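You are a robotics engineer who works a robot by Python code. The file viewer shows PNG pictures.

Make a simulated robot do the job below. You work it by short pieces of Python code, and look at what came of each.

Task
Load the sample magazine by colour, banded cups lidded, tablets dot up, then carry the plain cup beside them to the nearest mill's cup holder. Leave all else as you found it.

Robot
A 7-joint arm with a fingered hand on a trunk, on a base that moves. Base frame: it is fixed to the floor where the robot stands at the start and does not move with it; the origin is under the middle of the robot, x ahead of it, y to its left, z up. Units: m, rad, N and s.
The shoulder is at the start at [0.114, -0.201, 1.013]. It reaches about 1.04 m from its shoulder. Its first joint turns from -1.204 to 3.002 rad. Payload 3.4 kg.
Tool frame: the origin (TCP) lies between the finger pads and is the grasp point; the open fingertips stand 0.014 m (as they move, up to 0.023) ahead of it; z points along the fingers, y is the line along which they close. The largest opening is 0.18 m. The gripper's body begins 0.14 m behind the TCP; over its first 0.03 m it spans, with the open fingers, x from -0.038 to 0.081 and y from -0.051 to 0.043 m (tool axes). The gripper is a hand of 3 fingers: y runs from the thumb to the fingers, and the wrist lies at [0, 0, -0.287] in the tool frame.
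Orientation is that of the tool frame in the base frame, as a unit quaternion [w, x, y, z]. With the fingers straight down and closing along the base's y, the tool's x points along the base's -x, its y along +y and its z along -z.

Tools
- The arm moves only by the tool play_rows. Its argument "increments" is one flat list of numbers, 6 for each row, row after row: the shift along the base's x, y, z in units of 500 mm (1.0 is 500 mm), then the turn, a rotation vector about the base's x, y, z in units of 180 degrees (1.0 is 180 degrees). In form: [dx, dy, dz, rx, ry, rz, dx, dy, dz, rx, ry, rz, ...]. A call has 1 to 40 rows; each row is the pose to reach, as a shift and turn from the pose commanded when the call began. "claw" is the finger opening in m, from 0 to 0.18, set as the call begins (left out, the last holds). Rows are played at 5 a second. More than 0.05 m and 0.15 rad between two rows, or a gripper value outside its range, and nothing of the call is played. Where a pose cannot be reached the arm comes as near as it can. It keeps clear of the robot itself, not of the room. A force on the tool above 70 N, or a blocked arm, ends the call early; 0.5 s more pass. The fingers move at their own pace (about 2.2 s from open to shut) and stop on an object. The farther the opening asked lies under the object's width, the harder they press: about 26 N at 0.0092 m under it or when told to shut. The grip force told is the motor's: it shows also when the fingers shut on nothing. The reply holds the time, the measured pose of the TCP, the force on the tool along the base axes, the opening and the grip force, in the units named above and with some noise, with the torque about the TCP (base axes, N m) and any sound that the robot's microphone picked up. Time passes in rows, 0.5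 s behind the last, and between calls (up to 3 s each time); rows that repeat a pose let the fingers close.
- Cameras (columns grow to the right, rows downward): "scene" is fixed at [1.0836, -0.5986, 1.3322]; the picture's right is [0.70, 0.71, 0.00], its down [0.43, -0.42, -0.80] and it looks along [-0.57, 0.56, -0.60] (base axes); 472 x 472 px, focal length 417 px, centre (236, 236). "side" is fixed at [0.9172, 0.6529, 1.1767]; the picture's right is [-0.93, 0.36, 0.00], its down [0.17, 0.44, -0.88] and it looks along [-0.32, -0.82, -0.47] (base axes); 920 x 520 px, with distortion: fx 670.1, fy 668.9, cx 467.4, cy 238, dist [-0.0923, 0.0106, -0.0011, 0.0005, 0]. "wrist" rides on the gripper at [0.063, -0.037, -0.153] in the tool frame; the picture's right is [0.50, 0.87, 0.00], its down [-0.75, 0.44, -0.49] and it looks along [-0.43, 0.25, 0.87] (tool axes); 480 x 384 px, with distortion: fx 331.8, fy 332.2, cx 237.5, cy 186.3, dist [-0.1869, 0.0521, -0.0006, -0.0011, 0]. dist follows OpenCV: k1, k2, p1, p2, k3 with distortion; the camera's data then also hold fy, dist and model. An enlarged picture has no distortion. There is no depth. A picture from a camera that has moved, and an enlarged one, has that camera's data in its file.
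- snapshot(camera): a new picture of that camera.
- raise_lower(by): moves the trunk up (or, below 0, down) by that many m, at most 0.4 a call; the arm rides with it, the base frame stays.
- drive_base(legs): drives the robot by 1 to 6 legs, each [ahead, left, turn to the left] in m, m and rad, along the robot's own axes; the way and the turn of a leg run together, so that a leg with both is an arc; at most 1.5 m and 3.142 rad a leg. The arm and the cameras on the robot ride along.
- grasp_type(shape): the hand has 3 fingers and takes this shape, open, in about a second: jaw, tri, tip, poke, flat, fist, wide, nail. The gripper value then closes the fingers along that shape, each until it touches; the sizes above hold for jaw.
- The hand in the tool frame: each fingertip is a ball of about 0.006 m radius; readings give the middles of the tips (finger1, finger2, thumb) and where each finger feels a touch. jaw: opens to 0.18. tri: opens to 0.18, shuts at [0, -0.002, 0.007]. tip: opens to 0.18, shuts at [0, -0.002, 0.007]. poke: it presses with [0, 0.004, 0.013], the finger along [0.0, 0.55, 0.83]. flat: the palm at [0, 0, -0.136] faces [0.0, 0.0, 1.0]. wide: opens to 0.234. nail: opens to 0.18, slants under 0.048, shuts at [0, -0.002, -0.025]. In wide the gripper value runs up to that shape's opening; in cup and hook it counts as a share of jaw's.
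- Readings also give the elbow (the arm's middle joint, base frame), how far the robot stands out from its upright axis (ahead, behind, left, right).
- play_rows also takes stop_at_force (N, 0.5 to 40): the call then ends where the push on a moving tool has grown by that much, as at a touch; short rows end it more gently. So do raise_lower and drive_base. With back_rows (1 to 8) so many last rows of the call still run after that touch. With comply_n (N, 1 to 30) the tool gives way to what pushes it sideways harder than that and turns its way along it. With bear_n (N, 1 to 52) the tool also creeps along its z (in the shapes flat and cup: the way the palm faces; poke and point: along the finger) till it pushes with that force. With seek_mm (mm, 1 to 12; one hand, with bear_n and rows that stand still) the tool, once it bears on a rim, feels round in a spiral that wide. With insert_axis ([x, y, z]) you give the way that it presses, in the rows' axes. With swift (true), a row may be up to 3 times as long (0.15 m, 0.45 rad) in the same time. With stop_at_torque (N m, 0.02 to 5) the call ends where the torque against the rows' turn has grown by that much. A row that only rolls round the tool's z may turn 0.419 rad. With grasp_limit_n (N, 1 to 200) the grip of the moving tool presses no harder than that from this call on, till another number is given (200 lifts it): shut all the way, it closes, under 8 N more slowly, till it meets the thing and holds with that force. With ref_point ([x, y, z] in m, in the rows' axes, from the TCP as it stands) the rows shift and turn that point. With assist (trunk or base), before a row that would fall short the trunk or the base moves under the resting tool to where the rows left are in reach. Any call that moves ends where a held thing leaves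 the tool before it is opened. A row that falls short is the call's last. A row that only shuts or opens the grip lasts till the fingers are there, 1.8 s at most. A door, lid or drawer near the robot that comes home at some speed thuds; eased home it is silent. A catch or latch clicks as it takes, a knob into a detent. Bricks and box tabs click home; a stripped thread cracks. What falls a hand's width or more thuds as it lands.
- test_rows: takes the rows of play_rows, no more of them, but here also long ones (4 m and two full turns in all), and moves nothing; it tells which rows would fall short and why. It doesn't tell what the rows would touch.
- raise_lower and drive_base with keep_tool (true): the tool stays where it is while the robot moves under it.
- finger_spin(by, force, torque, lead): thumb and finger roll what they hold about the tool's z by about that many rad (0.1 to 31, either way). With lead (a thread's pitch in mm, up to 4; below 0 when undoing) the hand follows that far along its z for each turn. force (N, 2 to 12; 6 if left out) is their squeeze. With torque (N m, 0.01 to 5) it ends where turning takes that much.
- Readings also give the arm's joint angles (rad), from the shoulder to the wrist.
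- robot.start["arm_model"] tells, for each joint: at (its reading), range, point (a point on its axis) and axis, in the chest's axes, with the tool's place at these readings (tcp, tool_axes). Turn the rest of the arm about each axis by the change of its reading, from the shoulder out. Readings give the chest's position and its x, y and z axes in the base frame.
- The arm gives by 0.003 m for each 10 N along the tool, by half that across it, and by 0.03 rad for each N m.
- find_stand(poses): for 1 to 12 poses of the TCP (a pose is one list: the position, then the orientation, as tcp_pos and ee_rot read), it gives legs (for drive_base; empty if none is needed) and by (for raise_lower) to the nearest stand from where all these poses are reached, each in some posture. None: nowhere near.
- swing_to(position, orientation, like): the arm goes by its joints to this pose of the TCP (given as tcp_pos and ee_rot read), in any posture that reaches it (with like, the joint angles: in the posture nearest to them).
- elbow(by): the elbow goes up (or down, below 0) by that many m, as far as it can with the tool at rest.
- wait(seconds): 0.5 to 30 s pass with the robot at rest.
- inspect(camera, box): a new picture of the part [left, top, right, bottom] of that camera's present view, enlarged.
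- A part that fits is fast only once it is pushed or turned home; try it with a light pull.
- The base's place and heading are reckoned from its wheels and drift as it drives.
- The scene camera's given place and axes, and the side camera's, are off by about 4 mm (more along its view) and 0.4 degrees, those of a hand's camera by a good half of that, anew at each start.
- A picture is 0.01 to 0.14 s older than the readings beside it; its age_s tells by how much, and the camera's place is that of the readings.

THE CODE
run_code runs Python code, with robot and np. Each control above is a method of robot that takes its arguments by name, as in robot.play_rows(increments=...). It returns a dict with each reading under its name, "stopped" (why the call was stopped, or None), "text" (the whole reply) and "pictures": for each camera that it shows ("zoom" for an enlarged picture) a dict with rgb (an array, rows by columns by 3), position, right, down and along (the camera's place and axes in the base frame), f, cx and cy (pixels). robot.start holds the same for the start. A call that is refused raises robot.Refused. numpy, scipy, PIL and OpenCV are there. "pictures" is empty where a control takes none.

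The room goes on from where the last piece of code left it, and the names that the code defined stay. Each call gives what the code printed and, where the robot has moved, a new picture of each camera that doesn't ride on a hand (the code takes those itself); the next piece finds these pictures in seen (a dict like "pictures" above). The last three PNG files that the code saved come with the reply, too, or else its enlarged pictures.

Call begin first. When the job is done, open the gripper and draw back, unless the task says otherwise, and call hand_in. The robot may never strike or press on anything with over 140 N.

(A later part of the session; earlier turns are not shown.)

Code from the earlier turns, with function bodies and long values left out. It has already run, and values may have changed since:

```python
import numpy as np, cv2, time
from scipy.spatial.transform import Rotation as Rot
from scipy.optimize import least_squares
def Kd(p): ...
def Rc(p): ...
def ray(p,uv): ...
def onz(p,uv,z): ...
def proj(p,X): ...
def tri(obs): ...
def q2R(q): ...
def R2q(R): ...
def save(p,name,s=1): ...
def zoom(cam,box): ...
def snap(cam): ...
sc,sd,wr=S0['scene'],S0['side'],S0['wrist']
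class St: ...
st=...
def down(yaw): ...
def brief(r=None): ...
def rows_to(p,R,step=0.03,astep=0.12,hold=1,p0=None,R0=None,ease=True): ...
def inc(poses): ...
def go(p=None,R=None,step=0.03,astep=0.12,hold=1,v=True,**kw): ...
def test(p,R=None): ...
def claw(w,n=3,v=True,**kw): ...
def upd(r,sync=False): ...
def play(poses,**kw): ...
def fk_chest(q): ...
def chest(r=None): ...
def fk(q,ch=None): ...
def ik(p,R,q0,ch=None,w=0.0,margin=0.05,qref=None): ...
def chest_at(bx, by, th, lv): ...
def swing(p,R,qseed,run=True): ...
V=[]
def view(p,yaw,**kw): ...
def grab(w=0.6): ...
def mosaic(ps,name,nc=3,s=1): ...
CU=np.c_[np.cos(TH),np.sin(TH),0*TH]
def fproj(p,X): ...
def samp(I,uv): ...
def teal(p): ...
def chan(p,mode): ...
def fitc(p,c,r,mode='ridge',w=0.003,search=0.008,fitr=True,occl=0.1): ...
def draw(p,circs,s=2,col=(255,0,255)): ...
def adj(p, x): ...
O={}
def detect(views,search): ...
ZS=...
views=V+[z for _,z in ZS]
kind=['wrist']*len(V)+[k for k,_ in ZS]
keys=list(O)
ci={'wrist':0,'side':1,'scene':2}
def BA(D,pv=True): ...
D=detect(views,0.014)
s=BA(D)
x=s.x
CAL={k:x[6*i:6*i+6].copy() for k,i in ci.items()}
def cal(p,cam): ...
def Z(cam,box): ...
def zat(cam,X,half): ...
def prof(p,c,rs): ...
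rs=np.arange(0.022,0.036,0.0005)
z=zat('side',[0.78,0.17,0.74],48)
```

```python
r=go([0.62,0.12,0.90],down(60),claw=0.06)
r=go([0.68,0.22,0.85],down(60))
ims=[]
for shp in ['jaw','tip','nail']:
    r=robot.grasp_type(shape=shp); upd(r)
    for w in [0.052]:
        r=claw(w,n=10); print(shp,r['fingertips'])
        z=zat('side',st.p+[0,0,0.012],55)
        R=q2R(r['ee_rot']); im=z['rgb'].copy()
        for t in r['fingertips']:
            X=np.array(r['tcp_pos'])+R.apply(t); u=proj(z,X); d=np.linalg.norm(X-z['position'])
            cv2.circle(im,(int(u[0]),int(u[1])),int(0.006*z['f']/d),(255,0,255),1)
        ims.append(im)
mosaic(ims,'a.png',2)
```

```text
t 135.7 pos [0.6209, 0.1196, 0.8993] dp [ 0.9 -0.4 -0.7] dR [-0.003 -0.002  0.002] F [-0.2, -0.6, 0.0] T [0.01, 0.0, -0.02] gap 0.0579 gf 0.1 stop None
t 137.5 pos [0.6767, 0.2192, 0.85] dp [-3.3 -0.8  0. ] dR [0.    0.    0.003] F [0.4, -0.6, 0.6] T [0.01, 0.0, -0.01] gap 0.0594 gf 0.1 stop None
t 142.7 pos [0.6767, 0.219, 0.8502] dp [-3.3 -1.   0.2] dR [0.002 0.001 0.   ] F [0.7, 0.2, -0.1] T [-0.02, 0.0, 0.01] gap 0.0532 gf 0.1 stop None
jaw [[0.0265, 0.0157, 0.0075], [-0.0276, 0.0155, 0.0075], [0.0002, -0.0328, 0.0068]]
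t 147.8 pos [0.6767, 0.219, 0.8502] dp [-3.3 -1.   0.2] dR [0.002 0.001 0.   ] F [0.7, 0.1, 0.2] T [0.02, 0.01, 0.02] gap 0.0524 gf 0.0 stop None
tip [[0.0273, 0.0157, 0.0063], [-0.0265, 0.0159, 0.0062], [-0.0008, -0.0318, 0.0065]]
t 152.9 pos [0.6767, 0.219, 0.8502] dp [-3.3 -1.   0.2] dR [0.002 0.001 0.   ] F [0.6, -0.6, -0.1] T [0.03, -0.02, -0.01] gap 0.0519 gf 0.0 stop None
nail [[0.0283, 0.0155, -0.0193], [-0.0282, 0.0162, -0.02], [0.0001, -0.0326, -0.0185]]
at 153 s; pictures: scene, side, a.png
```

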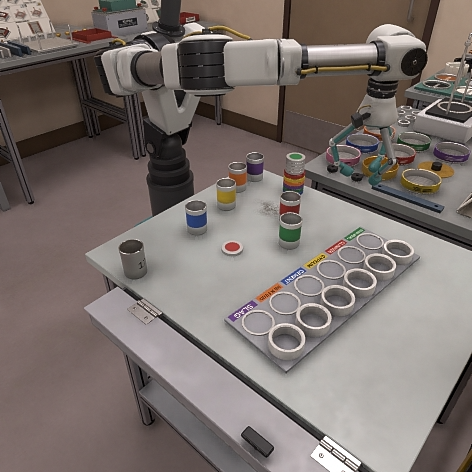

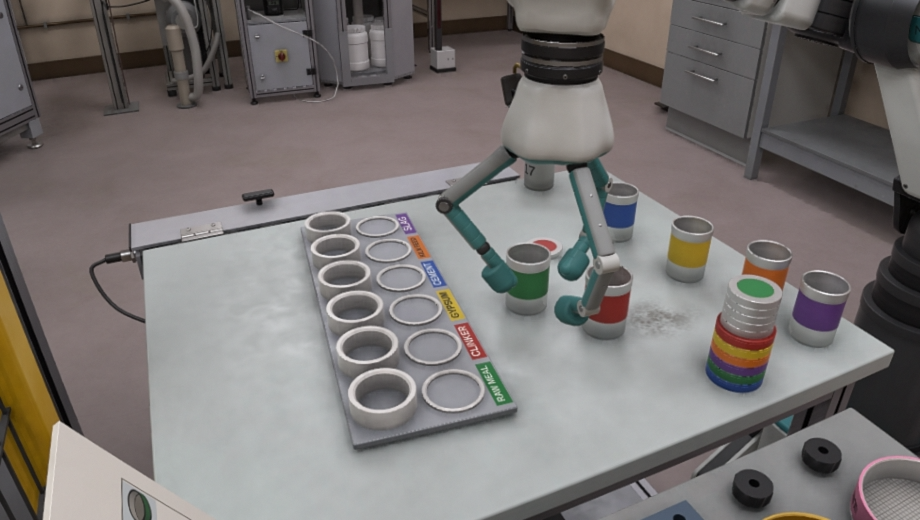

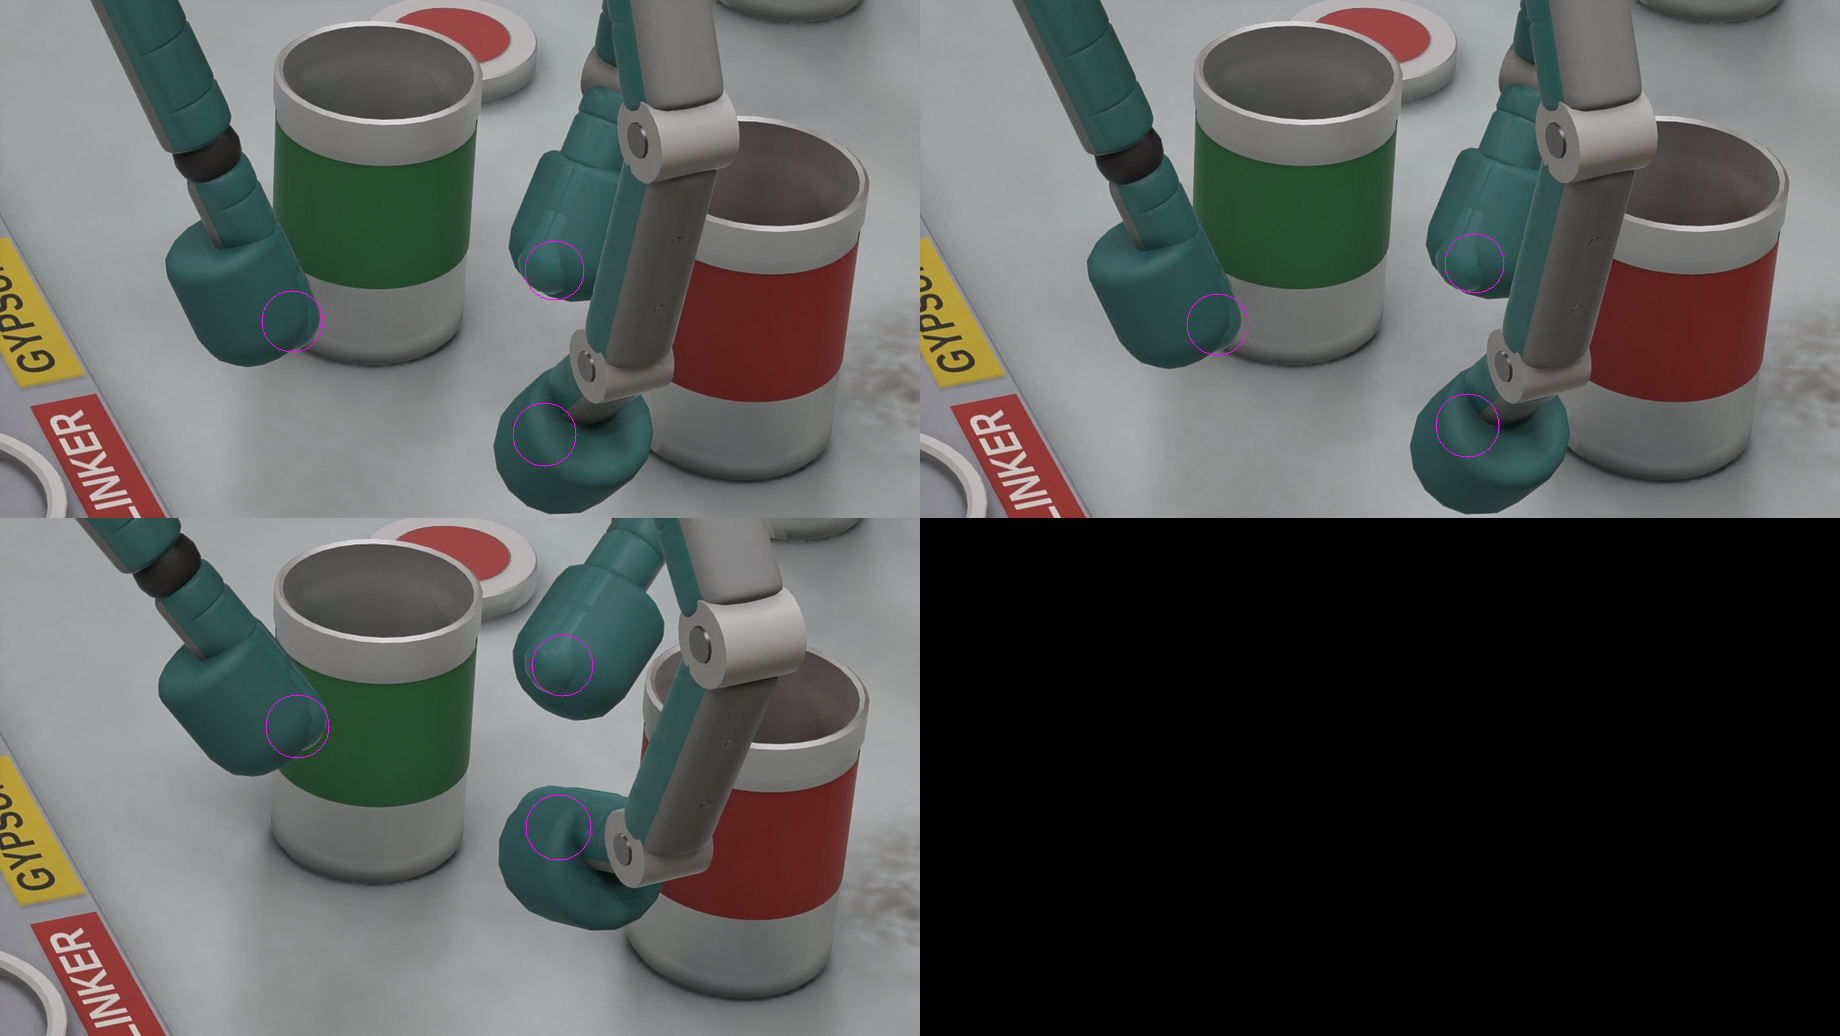

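```python
lib6 = r'''
def sync(): upd(st.r,True)
def mv(p,yaw=None,tol=0.0006,n=3,v=True,R=None,**kw):
    # go to an absolute pose; small corrections from the measured pose
    p=np.array(p,float); R=(down(yaw) if yaw is not None else st.Rg) if R is None else R; st.Rg=R
    for i in range(n):
        sync(); r=go(p,R,v=False,**kw); kw.pop('claw',None)
        if r['stopped'] or r['short']: brief(r); return False
        e=np.array(r['tcp_pos'])-p; ea=(q2R(r['ee_rot'])*R.inv()).magnitude()
        if np.linalg.norm(e)<tol and ea<0.006: break
    if v: brief(r)
    return True
def touch(dz,f=3,step=0.002,v=True,**kw):
    sync(); n=int(np.ceil(abs(dz)/step))
    r=play([(st.p+[0,0,dz*(i+1)/n],st.R) for i in range(n)],stop_at_force=f,**kw)
    if v: brief(r)
    return r
def rest(t=0.6,v=True):
    r=robot.wait(seconds=t); upd(r)
    if v: brief(r)
    return r
def tips(r=None):
    r=r or st.r
    return np.array(r['tcp_pos'])+q2R(r['ee_rot']).apply(r['fingertips'])
def cc(P):
    A=np.c_[2*P[:,:2],np.ones(len(P))]; s=np.linalg.lstsq(A,(P[:,:2]**2).sum(1),rcond=None)[0]
    return np.r_[s[:2],P[:,2].mean()],np.sqrt(s[2]+s[0]**2+s[1]**2)
'''
open('lib6.py','w').write(lib6); exec(lib6)
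r=robot.grasp_type(shape='jaw'); upd(r); claw(0.054,n=8)
mv([0.61,0.21,0.85],60); mv([0.61,0.21,0.76],60)
r=touch(-0.035,f=3); print(r['text']); print(tips())
r=rest(); print(tips())
z=zat('side',st.p+[0,0,0.0],50); save(z,'a.png',1.5)
```

```text
t 157.4 pos [0.6767, 0.219, 0.8502] dp [-3.3 -1.   0.2] dR [0.002 0.001 0.   ] F [0.6, -0.3, 0.8] T [-0.01, -0.03, -0.01] gap 0.0541 gf 0.0 stop None
t 160.4 pos [0.6101, 0.2093, 0.8492] dp [ 0.1 -0.7 -0.8] dR [-0.007  0.     0.002] F [0.3, 0.0, -0.3] T [-0.05, 0.0, 0.0] gap 0.0541 gf 0.0 stop None
t 163.1 pos [0.6116, 0.2089, 0.7611] dp [ 1.6 -1.1  1.1] dR [-0.002 -0.004 -0.007] F [-0.2, 0.6, -0.9] T [0.02, 0.01, -0.03] gap 0.0541 gf 0.1 stop None
t 166.8 pos [0.6086, 0.2097, 0.7345] dp [0. 0. 0.] dR [0. 0. 0.] F [-0.3, 0.1, 0.9] T [0.06, -0.03, -0.01] gap 0.0541 gf 0.0 stop stopped in row 16: the force on the tool changed by as much as was asked; the commanded pose now lies on the row's line, as far along as the tool got touch: [-, [-0.0282, 0.0173, 0.0138], -]
t: 166.8
tcp_pos: [0.6086, 0.2097, 0.7345]
ee_rot: [0.0, -0.497, 0.868, -0.001]
force: [-0.3, 0.1, 0.9]
ft_torque: [0.06, -0.03, -0.01]
finger_gap: 0.0541
gripper_force: 0.0
shape: jaw
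fingertips: [[0.0296, 0.0165, 0.0068], [-0.0284, 0.0159, 0.0067], [-0.0005, -0.0336, 0.0064]]
touch: [-, [-0.0282, 0.0173, 0.0138], -]
joint angles: [1.96, 0.36, -1.82, 1.436, -1.431, 1.386, 1.663]
elbow: [0.4861, -0.1175, 1.0871]
joints allow a turn about the tool's z of: [1.396, -4.538]
trunk travel left (down, up): [-0.158, 0.385]
robot x, y, heading: [-0.0025, 0.1521, 0.08]
stands out: [0.724, 0.271, 0.254, 0.389]
chest position: [0.079, 0.1532, 1.0504]
chest axes: [[0.9613, 0.0785, -0.2641], [-0.0807, 0.9967, 0.0028], [0.2635, 0.0186, 0.9645]]
stopped in row 16: the force on the tool changed by as much as was asked; the commanded pose now lies on the row's line, as far along as the tool got
[[0.5794 0.1925 0.7277]
 [0.6093 0.2422 0.7277]
 [0.6378 0.1931 0.7282]]
t 167.4 pos [0.61, 0.209, 0.7352] dp [ 1.4 -0.7  0.7] dR [ 0.002  0.001 -0.003] F [0.1, 0.1, 0.8] T [0.04, 0.05, -0.01] gap 0.0547 gf 0.1 stop None touch: [-, [-0.0306, 0.0184, 0.0152], -]
[[0.5807 0.1919 0.7284]
 [0.6107 0.2426 0.7277]
 [0.6392 0.1923 0.7288]]
at 167 s; pictures: scene, side, a.png
```

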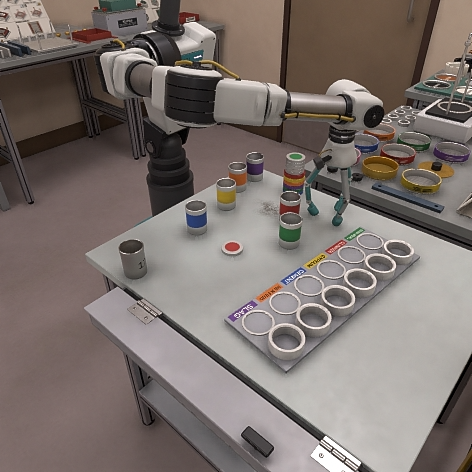

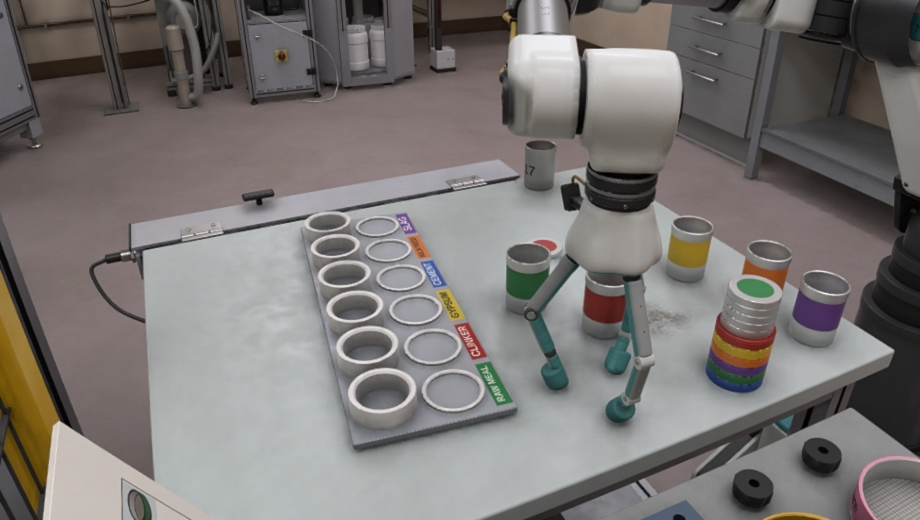

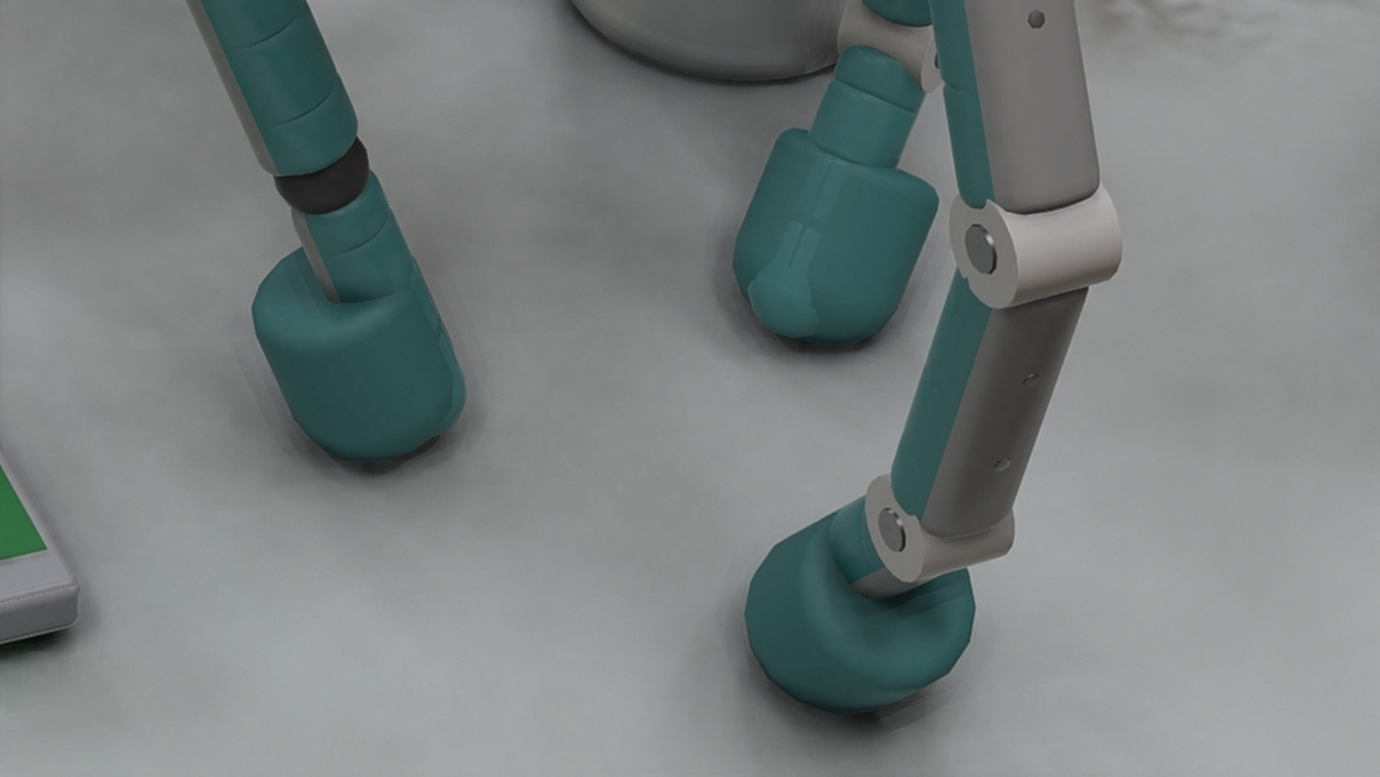

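```python
sync(); go(st.p+[0,0,0.04],v=True)
for i in range(3): rest(0.5)
for d in [[0.001,0,0]]*3+[[-0.001,0,0]]*3+[[0,0.001,0]]*3+[[0,-0.001,0]]*3+[[0,0,-0.001]]*2:
    r=go(st.p+d,hold=2,v=False); print(d,r['t'],r['tcp_pos'],np.round((np.array(r['tcp_pos'])-st.p)*1000,1),r['ee_rot'])
```

```text
t 168.3 pos [0.6102, 0.2083, 0.7738] dp [ 0.2 -0.7 -1.4] dR [0.    0.    0.003] F [-0.2, 0.2, -0.2] T [0.01, 0.0, 0.01] gap 0.0546 gf 0.0 stop None
t 168.8 pos [0.6102, 0.2084, 0.774] dp [ 0.2 -0.6 -1.2] dR [-0.002 -0.001  0.003] F [-0.3, 0.2, -0.9] T [0.0, 0.02, 0.02] gap 0.0542 gf 0.2 stop None
t 169.3 pos [0.6101, 0.2085, 0.7739] dp [ 0.1 -0.5 -1.3] dR [-0.002 -0.001  0.003] F [0.4, -1.0, -0.3] T [0.0, 0.01, 0.0] gap 0.0542 gf 0.1 stop None
t 169.8 pos [0.6101, 0.2084, 0.7738] dp [ 0.1 -0.6 -1.4] dR [0.    0.    0.003] F [-0.1, -0.9, 1.1] T [-0.01, 0.01, 0.0] gap 0.0542 gf 0.0 stop None
[0.001, 0, 0] 170.5 [0.6114, 0.2075, 0.7735] [ 0.4 -1.5 -1.7] [0.0, -0.497, 0.868, 0.0]
[0.001, 0, 0] 171.2 [0.6129, 0.2084, 0.7737] [ 0.9 -0.6 -1.5] [0.0, -0.497, 0.868, 0.0]
[0.001, 0, 0] 171.9 [0.6134, 0.2083, 0.7735] [ 0.4 -0.7 -1.7] [0.0, -0.496, 0.868, -0.001]
[-0.001, 0, 0] 172.6 [0.6139, 0.2088, 0.7727] [ 1.9 -0.2 -2.5] [0.001, -0.496, 0.868, -0.002]
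[-0.001, 0, 0] 173.3 [0.6113, 0.2093, 0.7731] [ 0.3  0.3 -2.1] [0.001, -0.496, 0.868, -0.002]
[-0.001, 0, 0] 174.0 [0.6107, 0.2092, 0.7735] [ 0.7  0.2 -1.7] [0.001, -0.496, 0.868, -0.002]
[0, 0.001, 0] 174.7 [0.6119, 0.2095, 0.7729] [ 1.9 -0.5 -2.3] [0.001, -0.496, 0.868, -0.001]
[0, 0.001, 0] 175.4 [0.6112, 0.2098, 0.7744] [ 1.2 -1.2 -0.8] [0.001, -0.496, 0.868, -0.001]
[0, 0.001, 0] 176.2 [0.6096, 0.2126, 0.7743] [-0.4  0.6 -0.9] [0.001, -0.496, 0.868, -0.001]
[0, -0.001, 0] 176.8 [0.6106, 0.211, 0.774] [ 0.6  0.  -1.2] [0.001, -0.496, 0.868, -0.001]
[0, -0.001, 0] 177.5 [0.6096, 0.2094, 0.7761] [-0.4 -0.6  0.9] [0.0, -0.496, 0.869, -0.001]
[0, -0.001, 0] 178.2 [0.61, 0.2093, 0.776] [0.  0.3 0.8] [0.0, -0.497, 0.868, -0.001]
[0, 0, -0.001] 178.9 [0.6108, 0.2073, 0.7729] [ 0.8 -1.7 -1.3] [0.0, -0.497, 0.868, -0.001]
[0, 0, -0.001] 179.7 [0.6113, 0.2095, 0.7735] [1.3 0.5 0.3] [0.0, -0.497, 0.868, -0.001]
at 180 s; pictures: scene, side
```

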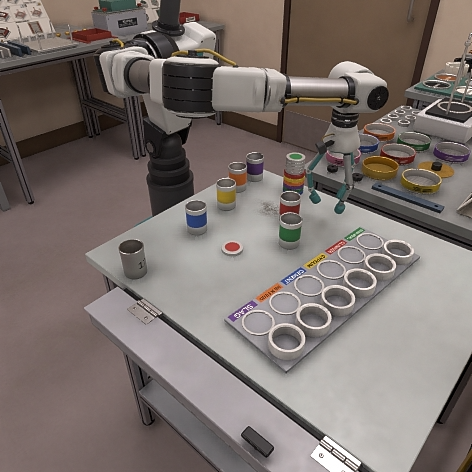

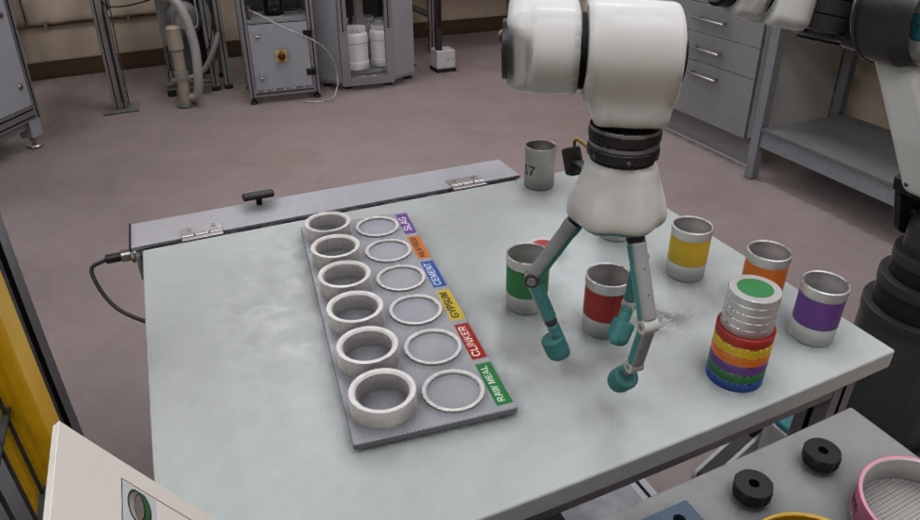

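```python
lib7 = r'''
def G(w=0.5): return cal(grab(w),'wrist')
def locate(p,names,search=0.005,v=False):
    d=[]
    for k in names:
        o=O[k]; f=fitc(p,o['c'],o['r'],o['m'],o['w'],search,occl=0.05)
        if f and f['s']>2.5: d.append((o['c'],f['uv'],k))
    if len(d)<1: return None
    X=np.array([a[0] for a in d]); U=np.array([a[1] for a in d])
    def f(x):
        q=dict(p); q['position']=p['position']+x
        return np.r_[((fproj(q,X)-U)/0.3).ravel(),x/np.array([0.003,0.003,0.001])]
    s=least_squares(f,np.zeros(3),loss='soft_l1',x_scale=1e-3)
    if v: print([a[2] for a in d],np.round(s.fun[:-3]*0.3,1))
    return p['tp']+s.x
'''
open('lib7.py','w').write(lib7); exec(lib7)
for k in O:
    if k.startswith('sock') or k.startswith('ring'): O[k]['r']=0.0292
    if k.startswith('cup'): O[k]['r']=0.0249
    if k.startswith('dot'): O[k]['r']=0.0172
MAG=[k for k in O if k[:4] in('sock','ring')]
go([0.66,0.18,0.84],v=False); go([0.745,0.06,0.83],down(90))
for d in [[0,0,0]]+[[0.001,0,0]]*3+[[-0.001,0,0]]*3+[[0,0.001,0]]*2+[[0,-0.001,0]]*2+[[0,0,-0.002]]*3:
    r=go(st.p+d,hold=2,v=False); p=G(); t=locate(p,MAG,v=(d==[0,0,0]))
    print(d,'read-cmd',np.round((p['tp']-st.p)*1000,1),'true-cmd',np.round((t-st.p)*1000,1))
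save(p,'w.png',2)
```

```text
t 183.3 pos [0.747, 0.0598, 0.8245] dp [ 2.  -0.2 -5.5] dR [-0.001  0.001  0.006] F [0.8, 0.0, 0.0] T [0.02, -0.01, -0.01] gap 0.0542 gf 0.1 stop None
['ring_green'] [ 0. -0.]
[0, 0, 0] read-cmd [ 1.9 -0.3 -5.2] true-cmd [ 1.2 -0.6 -5.2]
[0.001, 0, 0] read-cmd [ 0.8 -0.3 -4.1] true-cmd [ 2.5 -1.  -4.1]
[0.001, 0, 0] read-cmd [ 1.5 -0.9 -2.9] true-cmd [ 1.1 -0.3 -2.8]
[0.001, 0, 0] read-cmd [ 0.6 -1.  -2.9] true-cmd [ 0.3 -0.3 -2.8]
[-0.001, 0, 0] read-cmd [ 1.   0.3 -1. ] true-cmd [ 1.8 -0.2 -2. ]
[-0.001, 0, 0] read-cmd [ 0.3 -0.2 -2.1] true-cmd [-0.1 -0.4 -2.1]
[-0.001, 0, 0] read-cmd [-1.1  0.4 -2.2] true-cmd [-0.6 -0.7 -2.1]
[0, 0.001, 0] read-cmd [ 0.8  0.5 -2.3] true-cmd [ 1.4 -0.4 -2.2]
[0, 0.001, 0] read-cmd [ 1.4 -0.6 -1.7] true-cmd [ 1.  -0.4 -1.5]
[0, -0.001, 0] read-cmd [ 1.4  0.4 -1.7] true-cmd [ 1.   0.6 -1.4]
[0, -0.001, 0] read-cmd [ 2.5  0.5 -2.3] true-cmd [ 3.1 -0.6 -3. ]
[0, 0, -0.002] read-cmd [ 1.  -0.7 -1.1] true-cmd [ 0.8 -1.1 -1.1]
[0, 0, -0.002] read-cmd [ 0.9 -0.7 -2.5] true-cmd [ 0.4 -1.1 -2.5]
[0, 0, -0.002] read-cmd [ 0.6 -1.5 -1.5] true-cmd [-0.3 -1.6 -1.5]
at 201 s; pictures: scene, side, w.png
```

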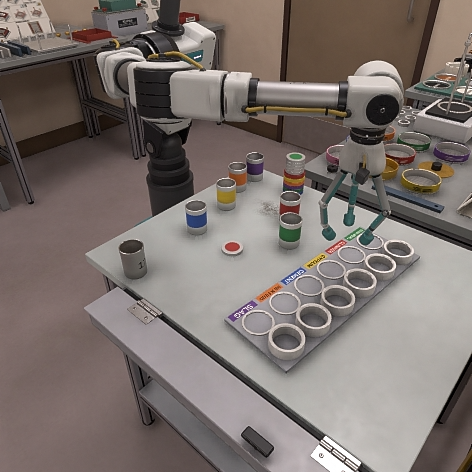

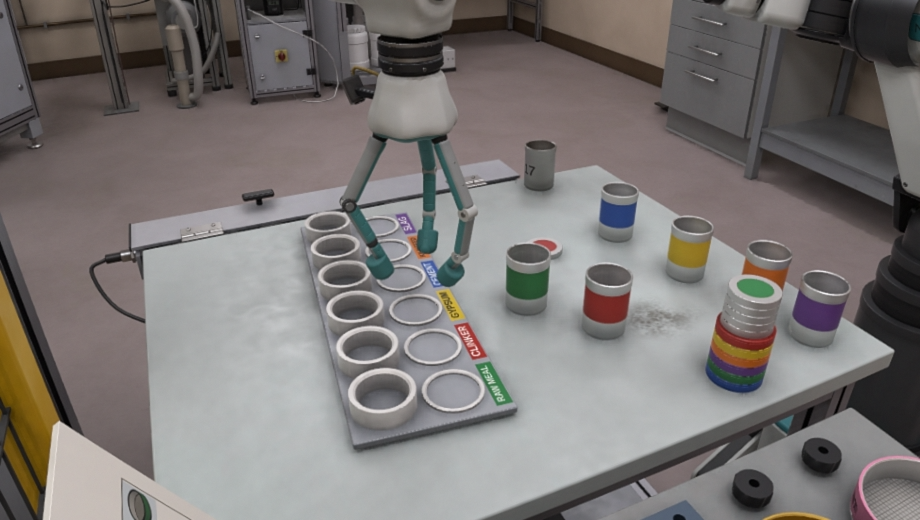

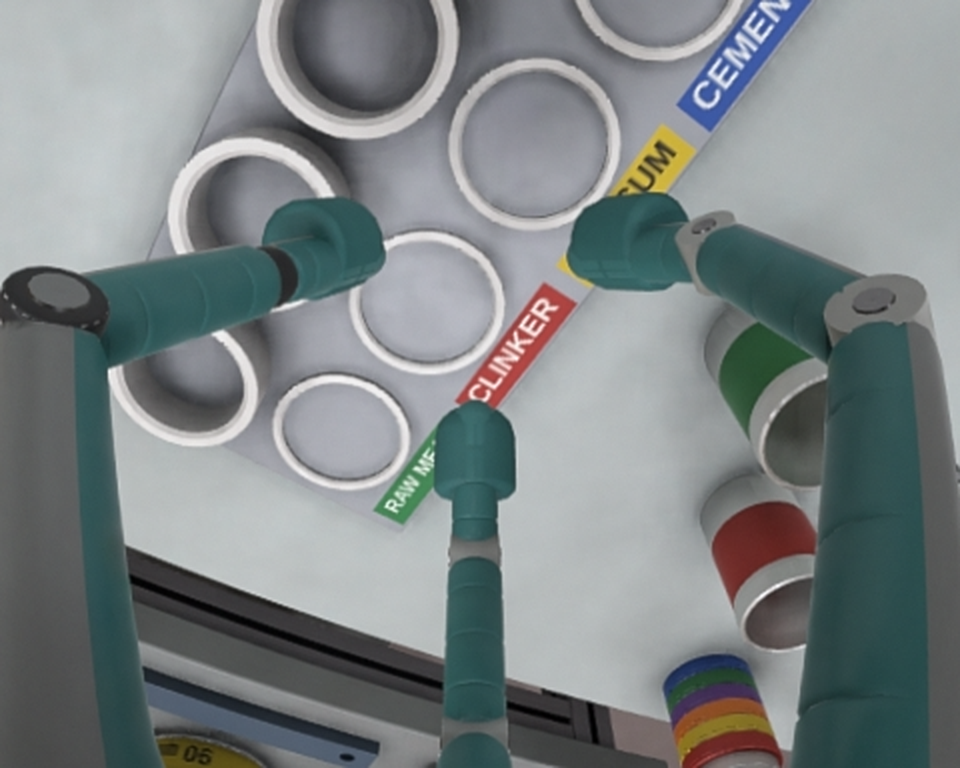

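```python
lib7 = r'''
def G(w=0.5): return cal(grab(w),'wrist')
TH2=np.linspace(0,2*np.pi,96,endpoint=False); CU2=np.c_[np.cos(TH2),np.sin(TH2),0*TH2]
def edges(p,c,r,mode,w,search,mask=None,minv=8,ax=None):
    # subpixel edge or ridge points along the circle's normals
    H,Wd=p['rgb'].shape[:2]; I=chan(p,mode); U=CU2 if ax is None else ax.apply(CU2)
    Y=(np.array(c)-p['position'])@Rc(p)
    if Y[2]<0.02 or np.hypot(Y[0],Y[1])/Y[2]>1.2: return np.zeros((0,2))
    if mask is None: mask=cv2.dilate(teal(p).astype(np.uint8),np.ones((5,5),np.uint8)).astype(float)
    ds=np.arange(-search,search+1e-9,0.0001)
    P=lambda q: fproj(p,np.array(c)+U[:,None,:]*(r+ds+q)[None,:,None])
    a,b,m=P(-w),P(w),P(0)
    v=samp(I,m)-0.5*(samp(I,a)+samp(I,b)) if mode=='ridge' else samp(I,a)-samp(I,b)
    j=v.argmax(1); i=np.arange(len(U)); ok=(v[i,j]>minv)&(j>0)&(j<len(ds)-1)
    for q in (a[i,j],b[i,j],m[i,j]): ok&=(q[:,0]>2)&(q[:,1]>2)&(q[:,0]<Wd-2)&(q[:,1]<H-2)&(samp(mask,q)<0.1)
    # centre of the peak
    wt=np.clip(v-0.8*v[i,j][:,None],0,None)*(np.abs(ds[None]-ds[j][:,None])<1.5*w)
    dd=(wt*ds).sum(1)/np.maximum(wt.sum(1),1e-9)
    return fproj(p,np.array(c)+U*(r+dd)[:,None])[ok]
def locate(p,names,search=0.003,v=False):
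    x=np.zeros(3)
    for it in range(3):
        q=dict(p); q['position']=p['position']+x; d=[]
        for k in names:
            o=O[k]; e=edges(q,o['c'],o['r'],o['m'],o['w'],search if it==0 else 0.0015,minv=20 if o['m']=='ridge' and o['w']>0.002 else 8)
            if len(e)>25: d.append((o,ray(p,e),k))
        if not d: return None
        def f(x):
            out=[]; P=p['position']+x
            for o,R,k in d:
                X=P+R*((o['c'][2]-P[2])/R[:,2])[:,None]; rr=np.linalg.norm((X-o['c'])[:,:2],axis=1)-o['r']
                out.append((rr-np.clip(np.median(rr),-0.0002,0.0002)*(len(d)>1))/0.0003)
            return np.r_[np.concatenate(out),x/0.003]
        s=least_squares(f,x,loss='cauchy',x_scale=1e-3); x=s.x
    if v: print([(k,len(R)) for o,R,k in d],np.median(abs(s.fun)).round(2))
    return p['tp']+x
'''
open('lib7.py','w').write(lib7); exec(lib7)
for d in [[0,0,0]]+[[0.001,0,0]]*2+[[-0.001,0,0]]*2+[[0,0.001,0]]*2+[[0,-0.001,0]]*2+[[0,0,-0.002]]*2+[[0,0,0]]*2:
    r=go(st.p+d,hold=2,v=False); p=G(); t=locate(p,MAG,v=(d==[0,0,0]))
    print(d,'read-cmd',np.round((p['tp']-st.p)*1000,1),'true-cmd',np.round((t-st.p)*1000,1))
```

```text
[('sock_green', 55), ('sock_red', 45), ('sock_yellow', 58), ('ring_green', 96), ('ring_red', 82), ('ring_yellow', 87), ('ring_blue', 33)] 0.56
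[0, 0, 0] read-cmd [ 0.6 -1.4 -1.4] true-cmd [-0.3 -1.1 -2. ]
[0.001, 0, 0] read-cmd [ 0.1 -0.2  0.1] true-cmd [ 0.1 -0.8  0.3]
[0.001, 0, 0] read-cmd [-0.5  0.4 -1.1] true-cmd [ 0.3  0.6 -0.5]
[-0.001, 0, 0] read-cmd [ 0.1  0.5 -1.7] true-cmd [ 0.2  0.7 -1.2]
[-0.001, 0, 0] read-cmd [-0.2 -0.2 -0.3] true-cmd [ 0.3  0.1 -0.4]
[0, 0.001, 0] read-cmd [-1.3  0.4 -0.8] true-cmd [-0.9  0.7 -1.5]
[0, 0.001, 0] read-cmd [ 0.4  0.9 -2.8] true-cmd [ 1.2  1.  -2.4]
[0, -0.001, 0] read-cmd [ 0.   1.2 -2.6] true-cmd [-0.2  1.6 -1.3]
[0, -0.001, 0] read-cmd [-0.3  0.2 -0.5] true-cmd [ 1.4  0.6 -0.9]
[0, 0, -0.002] read-cmd [ 0.   1.5 -1. ] true-cmd [ 1.1  1.1 -1.7]
[0, 0, -0.002] read-cmd [-1.1  1.  -2.2] true-cmd [-0.3  0.1 -3.3]
[('sock_green', 53), ('sock_red', 46), ('sock_yellow', 56), ('ring_green', 96), ('ring_red', 82), ('ring_yellow', 87), ('ring_blue', 31)] 0.63
[0, 0, 0] read-cmd [-1.1  1.  -2.2] true-cmd [-0.3  0.  -3.4]
[('sock_green', 53), ('sock_red', 46), ('sock_yellow', 56), ('ring_green', 96), ('ring_red', 81), ('ring_yellow', 87), ('ring_blue', 31)] 0.62
[0, 0, 0] read-cmd [-1.1  1.  -2.2] true-cmd [-0.3 -0.  -3.4]
at 217 s; pictures: scene, side
```

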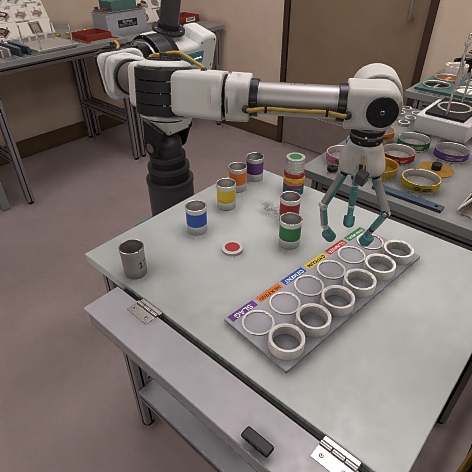

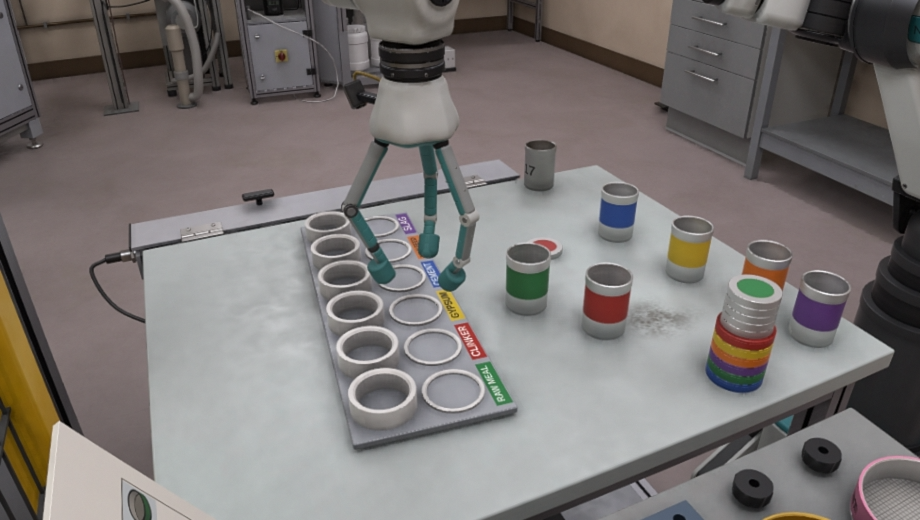

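```python
lib8 = r'''
def mv(p,yaw=None,tol=0.0012,n=4,v=True,R=None,**kw):
    p=np.array(p,float); R=(down(yaw) if yaw is not None else st.Rg) if R is None else R; st.Rg=R
    for i in range(n):
        r=go(p,R,v=False,**kw); kw.pop('claw',None)
        if r['stopped'] or r['short']: brief(r); return False
        e=np.array(r['tcp_pos'])-p; ea=(q2R(r['ee_rot'])*R.inv()).as_rotvec()
        if (np.linalg.norm(e)<tol and np.linalg.norm(ea)<0.007) or i==n-1: break
        st.p=st.p+0.4*e; st.R=Rot.from_rotvec(0.6*ea)*st.R
    if v: brief(r)
    return True
def touch(dz,f=3,step=0.002,v=True,**kw):
    n=int(np.ceil(abs(dz)/step)); p0=st.p.copy(); R0=st.R
    r=play([(st.p+[0,0,dz*(i+1)/n],st.R) for i in range(n)],stop_at_force=f,**kw)
    if r['stopped']: st.p=np.r_[p0[:2],r['tcp_pos'][2]]; st.R=R0
    if v: brief(r)
    return r
def held_dot(p,zt=0.006,r=0.0172):
    # the dot of a held tablet, in the tool frame (centre, tilt)
    c=p['tp']+p['tR'].apply([0,0,zt]); e=edges(p,c,r,'dot',0.0008,0.005,minv=25)
    if len(e)<30: return None
    Rr=p['tR'].inv().apply(ray(p,e)); P=p['tR'].inv().apply(p['position']-p['tp'])
    def f(x):
        n=np.array([x[3],x[4],1.0]); n/=np.linalg.norm(n)
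        X=P+Rr*(((x[:3]-P)@n)/(Rr@n))[:,None]
        return np.r_[(np.linalg.norm(X-x[:3],axis=1)-r)/0.0001,x[3:]/0.02]
    s=least_squares(f,[0,0,zt,0,0],loss='cauchy',x_scale=[1e-3]*3+[1e-2]*2)
    return s.x
'''
open('lib8.py','w').write(lib8); exec(lib8)
YM=147.3
c=O['dot_red']['c']
mv([0.70,-0.02,0.86],120,n=1,claw=0.068,v=False); mv([c[0],c[1],0.86],YM,n=1,v=False); mv([c[0],c[1],0.755])
p=G(); print('true',locate(p,['dot_red'],v=True),'dot in tool',held_dot(p,0.0255)); save(p,'w.png',2)
r=touch(-0.026,f=2.5); print(tips())
p=G(); print('dot in tool',held_dot(p,0.005)); save(p,'a.png',2)
```

```text
t 223.2 pos [0.5277, -0.0693, 0.7547] dp [-0.6 -0.9 -0.3] dR [0.002 0.001 0.003] F [-1.2, -0.4, -0.1] T [-0.02, -0.01, -0.01] gap 0.0679 gf 0.0 stop None
[('dot_red', 96)] 0.07
true [ 0.5269 -0.0682  0.7528] dot in tool [ 0.0015 -0.0006  0.0228  0.008  -0.0012]
t 226.6 pos [0.5271, -0.0671, 0.7339] dp [-1.2  1.3  0. ] dR [-0.004  0.001  0.003] F [0.3, 0.2, 3.0] T [-0.03, 0.06, -0.01] gap 0.0672 gf 0.0 stop stopped in row 12: the force on the tool changed by as much as was asked; the commanded pose now lies on the row's line, as far along as the tool got touch: [[0.0355, 0.0209, 0.0146], [-0.0351, 0.021, 0.015], -]
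[[ 0.5453 -0.1035  0.7256]
 [ 0.4875 -0.0656  0.7265]
 [ 0.548  -0.0332  0.7269]]
dot in tool [ 0.0025 -0.0009  0.002   0.0042 -0.0041]
at 227 s; pictures: scene, side, w.png, a.png
```

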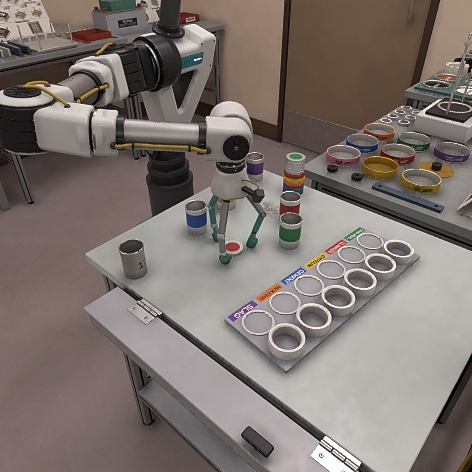

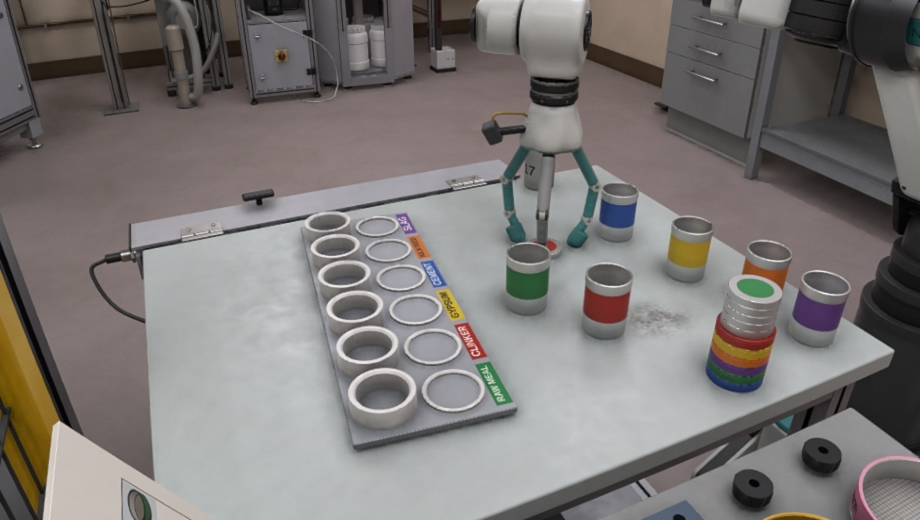

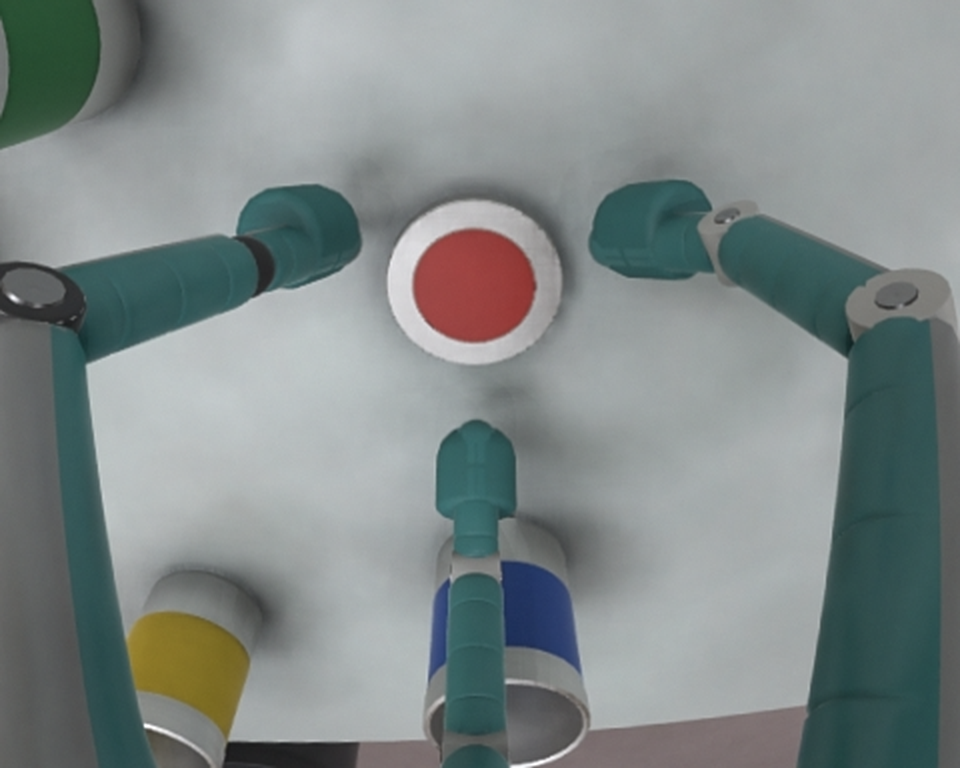

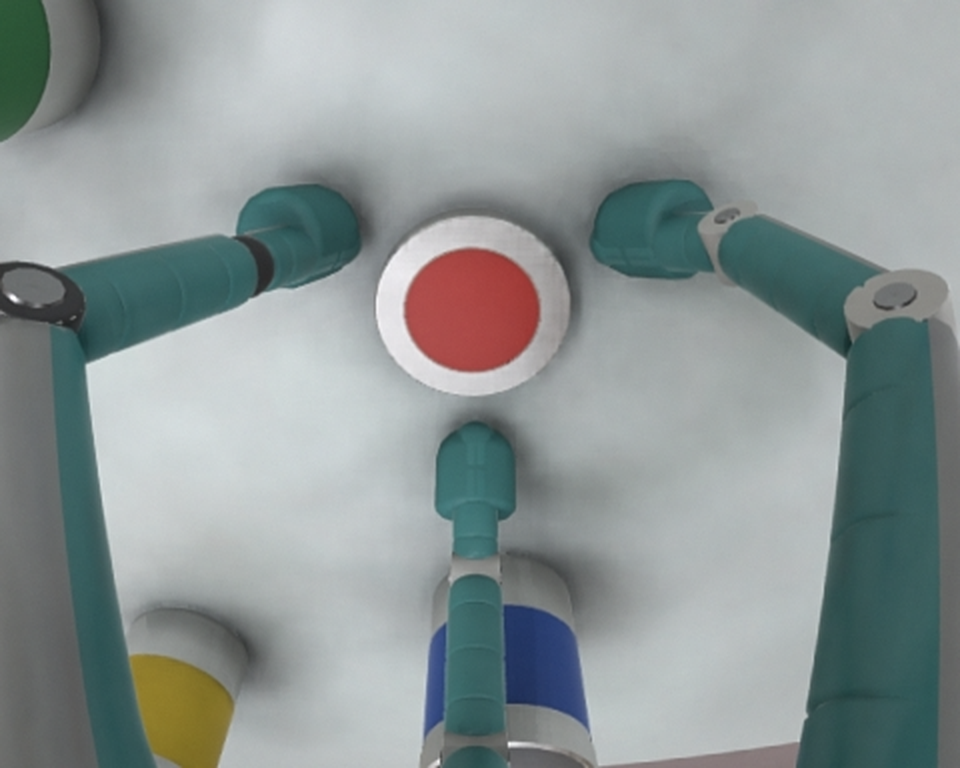

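```python
for k in O:
    if k.startswith('dot'): O[k]['r']=0.0175
r=claw(0.03,n=8,grasp_limit_n=8); print(r['fingertips'])
p=G(); print('dot in tool',held_dot(p,0.005,0.0175))
r=go(st.p+[0,0,0.03],step=0.008); print(r['fingertips'])
p=G(); print('dot in tool',held_dot(p,0.005,0.0175)); save(p,'a.png',2); brief()
save(zat('scene',st.p,40),'b.png',1.5)
```

```text
t 229.5 pos [0.5271, -0.0676, 0.7334] dp [-1.2  0.8 -0.5] dR [-0.004  0.001  0.005] F [-0.1, 0.4, 0.2] T [0.02, -0.01, 0.03] gap 0.0479 gf 8.2 stop None touch: [[0.0218, 0.014, 0.0074], [-0.0229, 0.0129, 0.007], [-0.0007, -0.0243, 0.0069]]
[[0.0263, 0.0152, 0.0077], [-0.0252, 0.0153, 0.0081], [0.0008, -0.0277, 0.0069]]
dot in tool [-0.0016  0.0012  0.0046  0.0057 -0.0047]
t 231.6 pos [0.5296, -0.0704, 0.7627] dp [ 1.3 -2.  -1.2] dR [-0.002 -0.001  0.003] F [0.5, 0.2, -0.5] T [0.04, 0.01, -0.01] gap 0.0481 gf 8.0 stop None touch: [[0.0223, 0.013, 0.0071], [-0.0227, 0.0124, 0.0072], [0.0, -0.0241, 0.0075]]
[[0.0259, 0.0143, 0.0069], [-0.0262, 0.0152, 0.0076], [0.0008, -0.0277, 0.0069]]
dot in tool [-0.0017  0.0013  0.0023  0.0052 -0.0085]
t 232.1 pos [0.5297, -0.0705, 0.7628] dp [ 1.4 -2.1 -1.1] dR [-0.002 -0.001  0.003] F [0.3, -0.6, -1.3] T [0.0, -0.04, 0.01] gap 0.0481 gf 8.0 stop None touch: [[0.0226, 0.0132, 0.0069], [-0.0233, 0.0124, 0.0068], [0.0002, -0.0245, 0.0076]]
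at 232 s; pictures: scene, side, a.png, b.png
```

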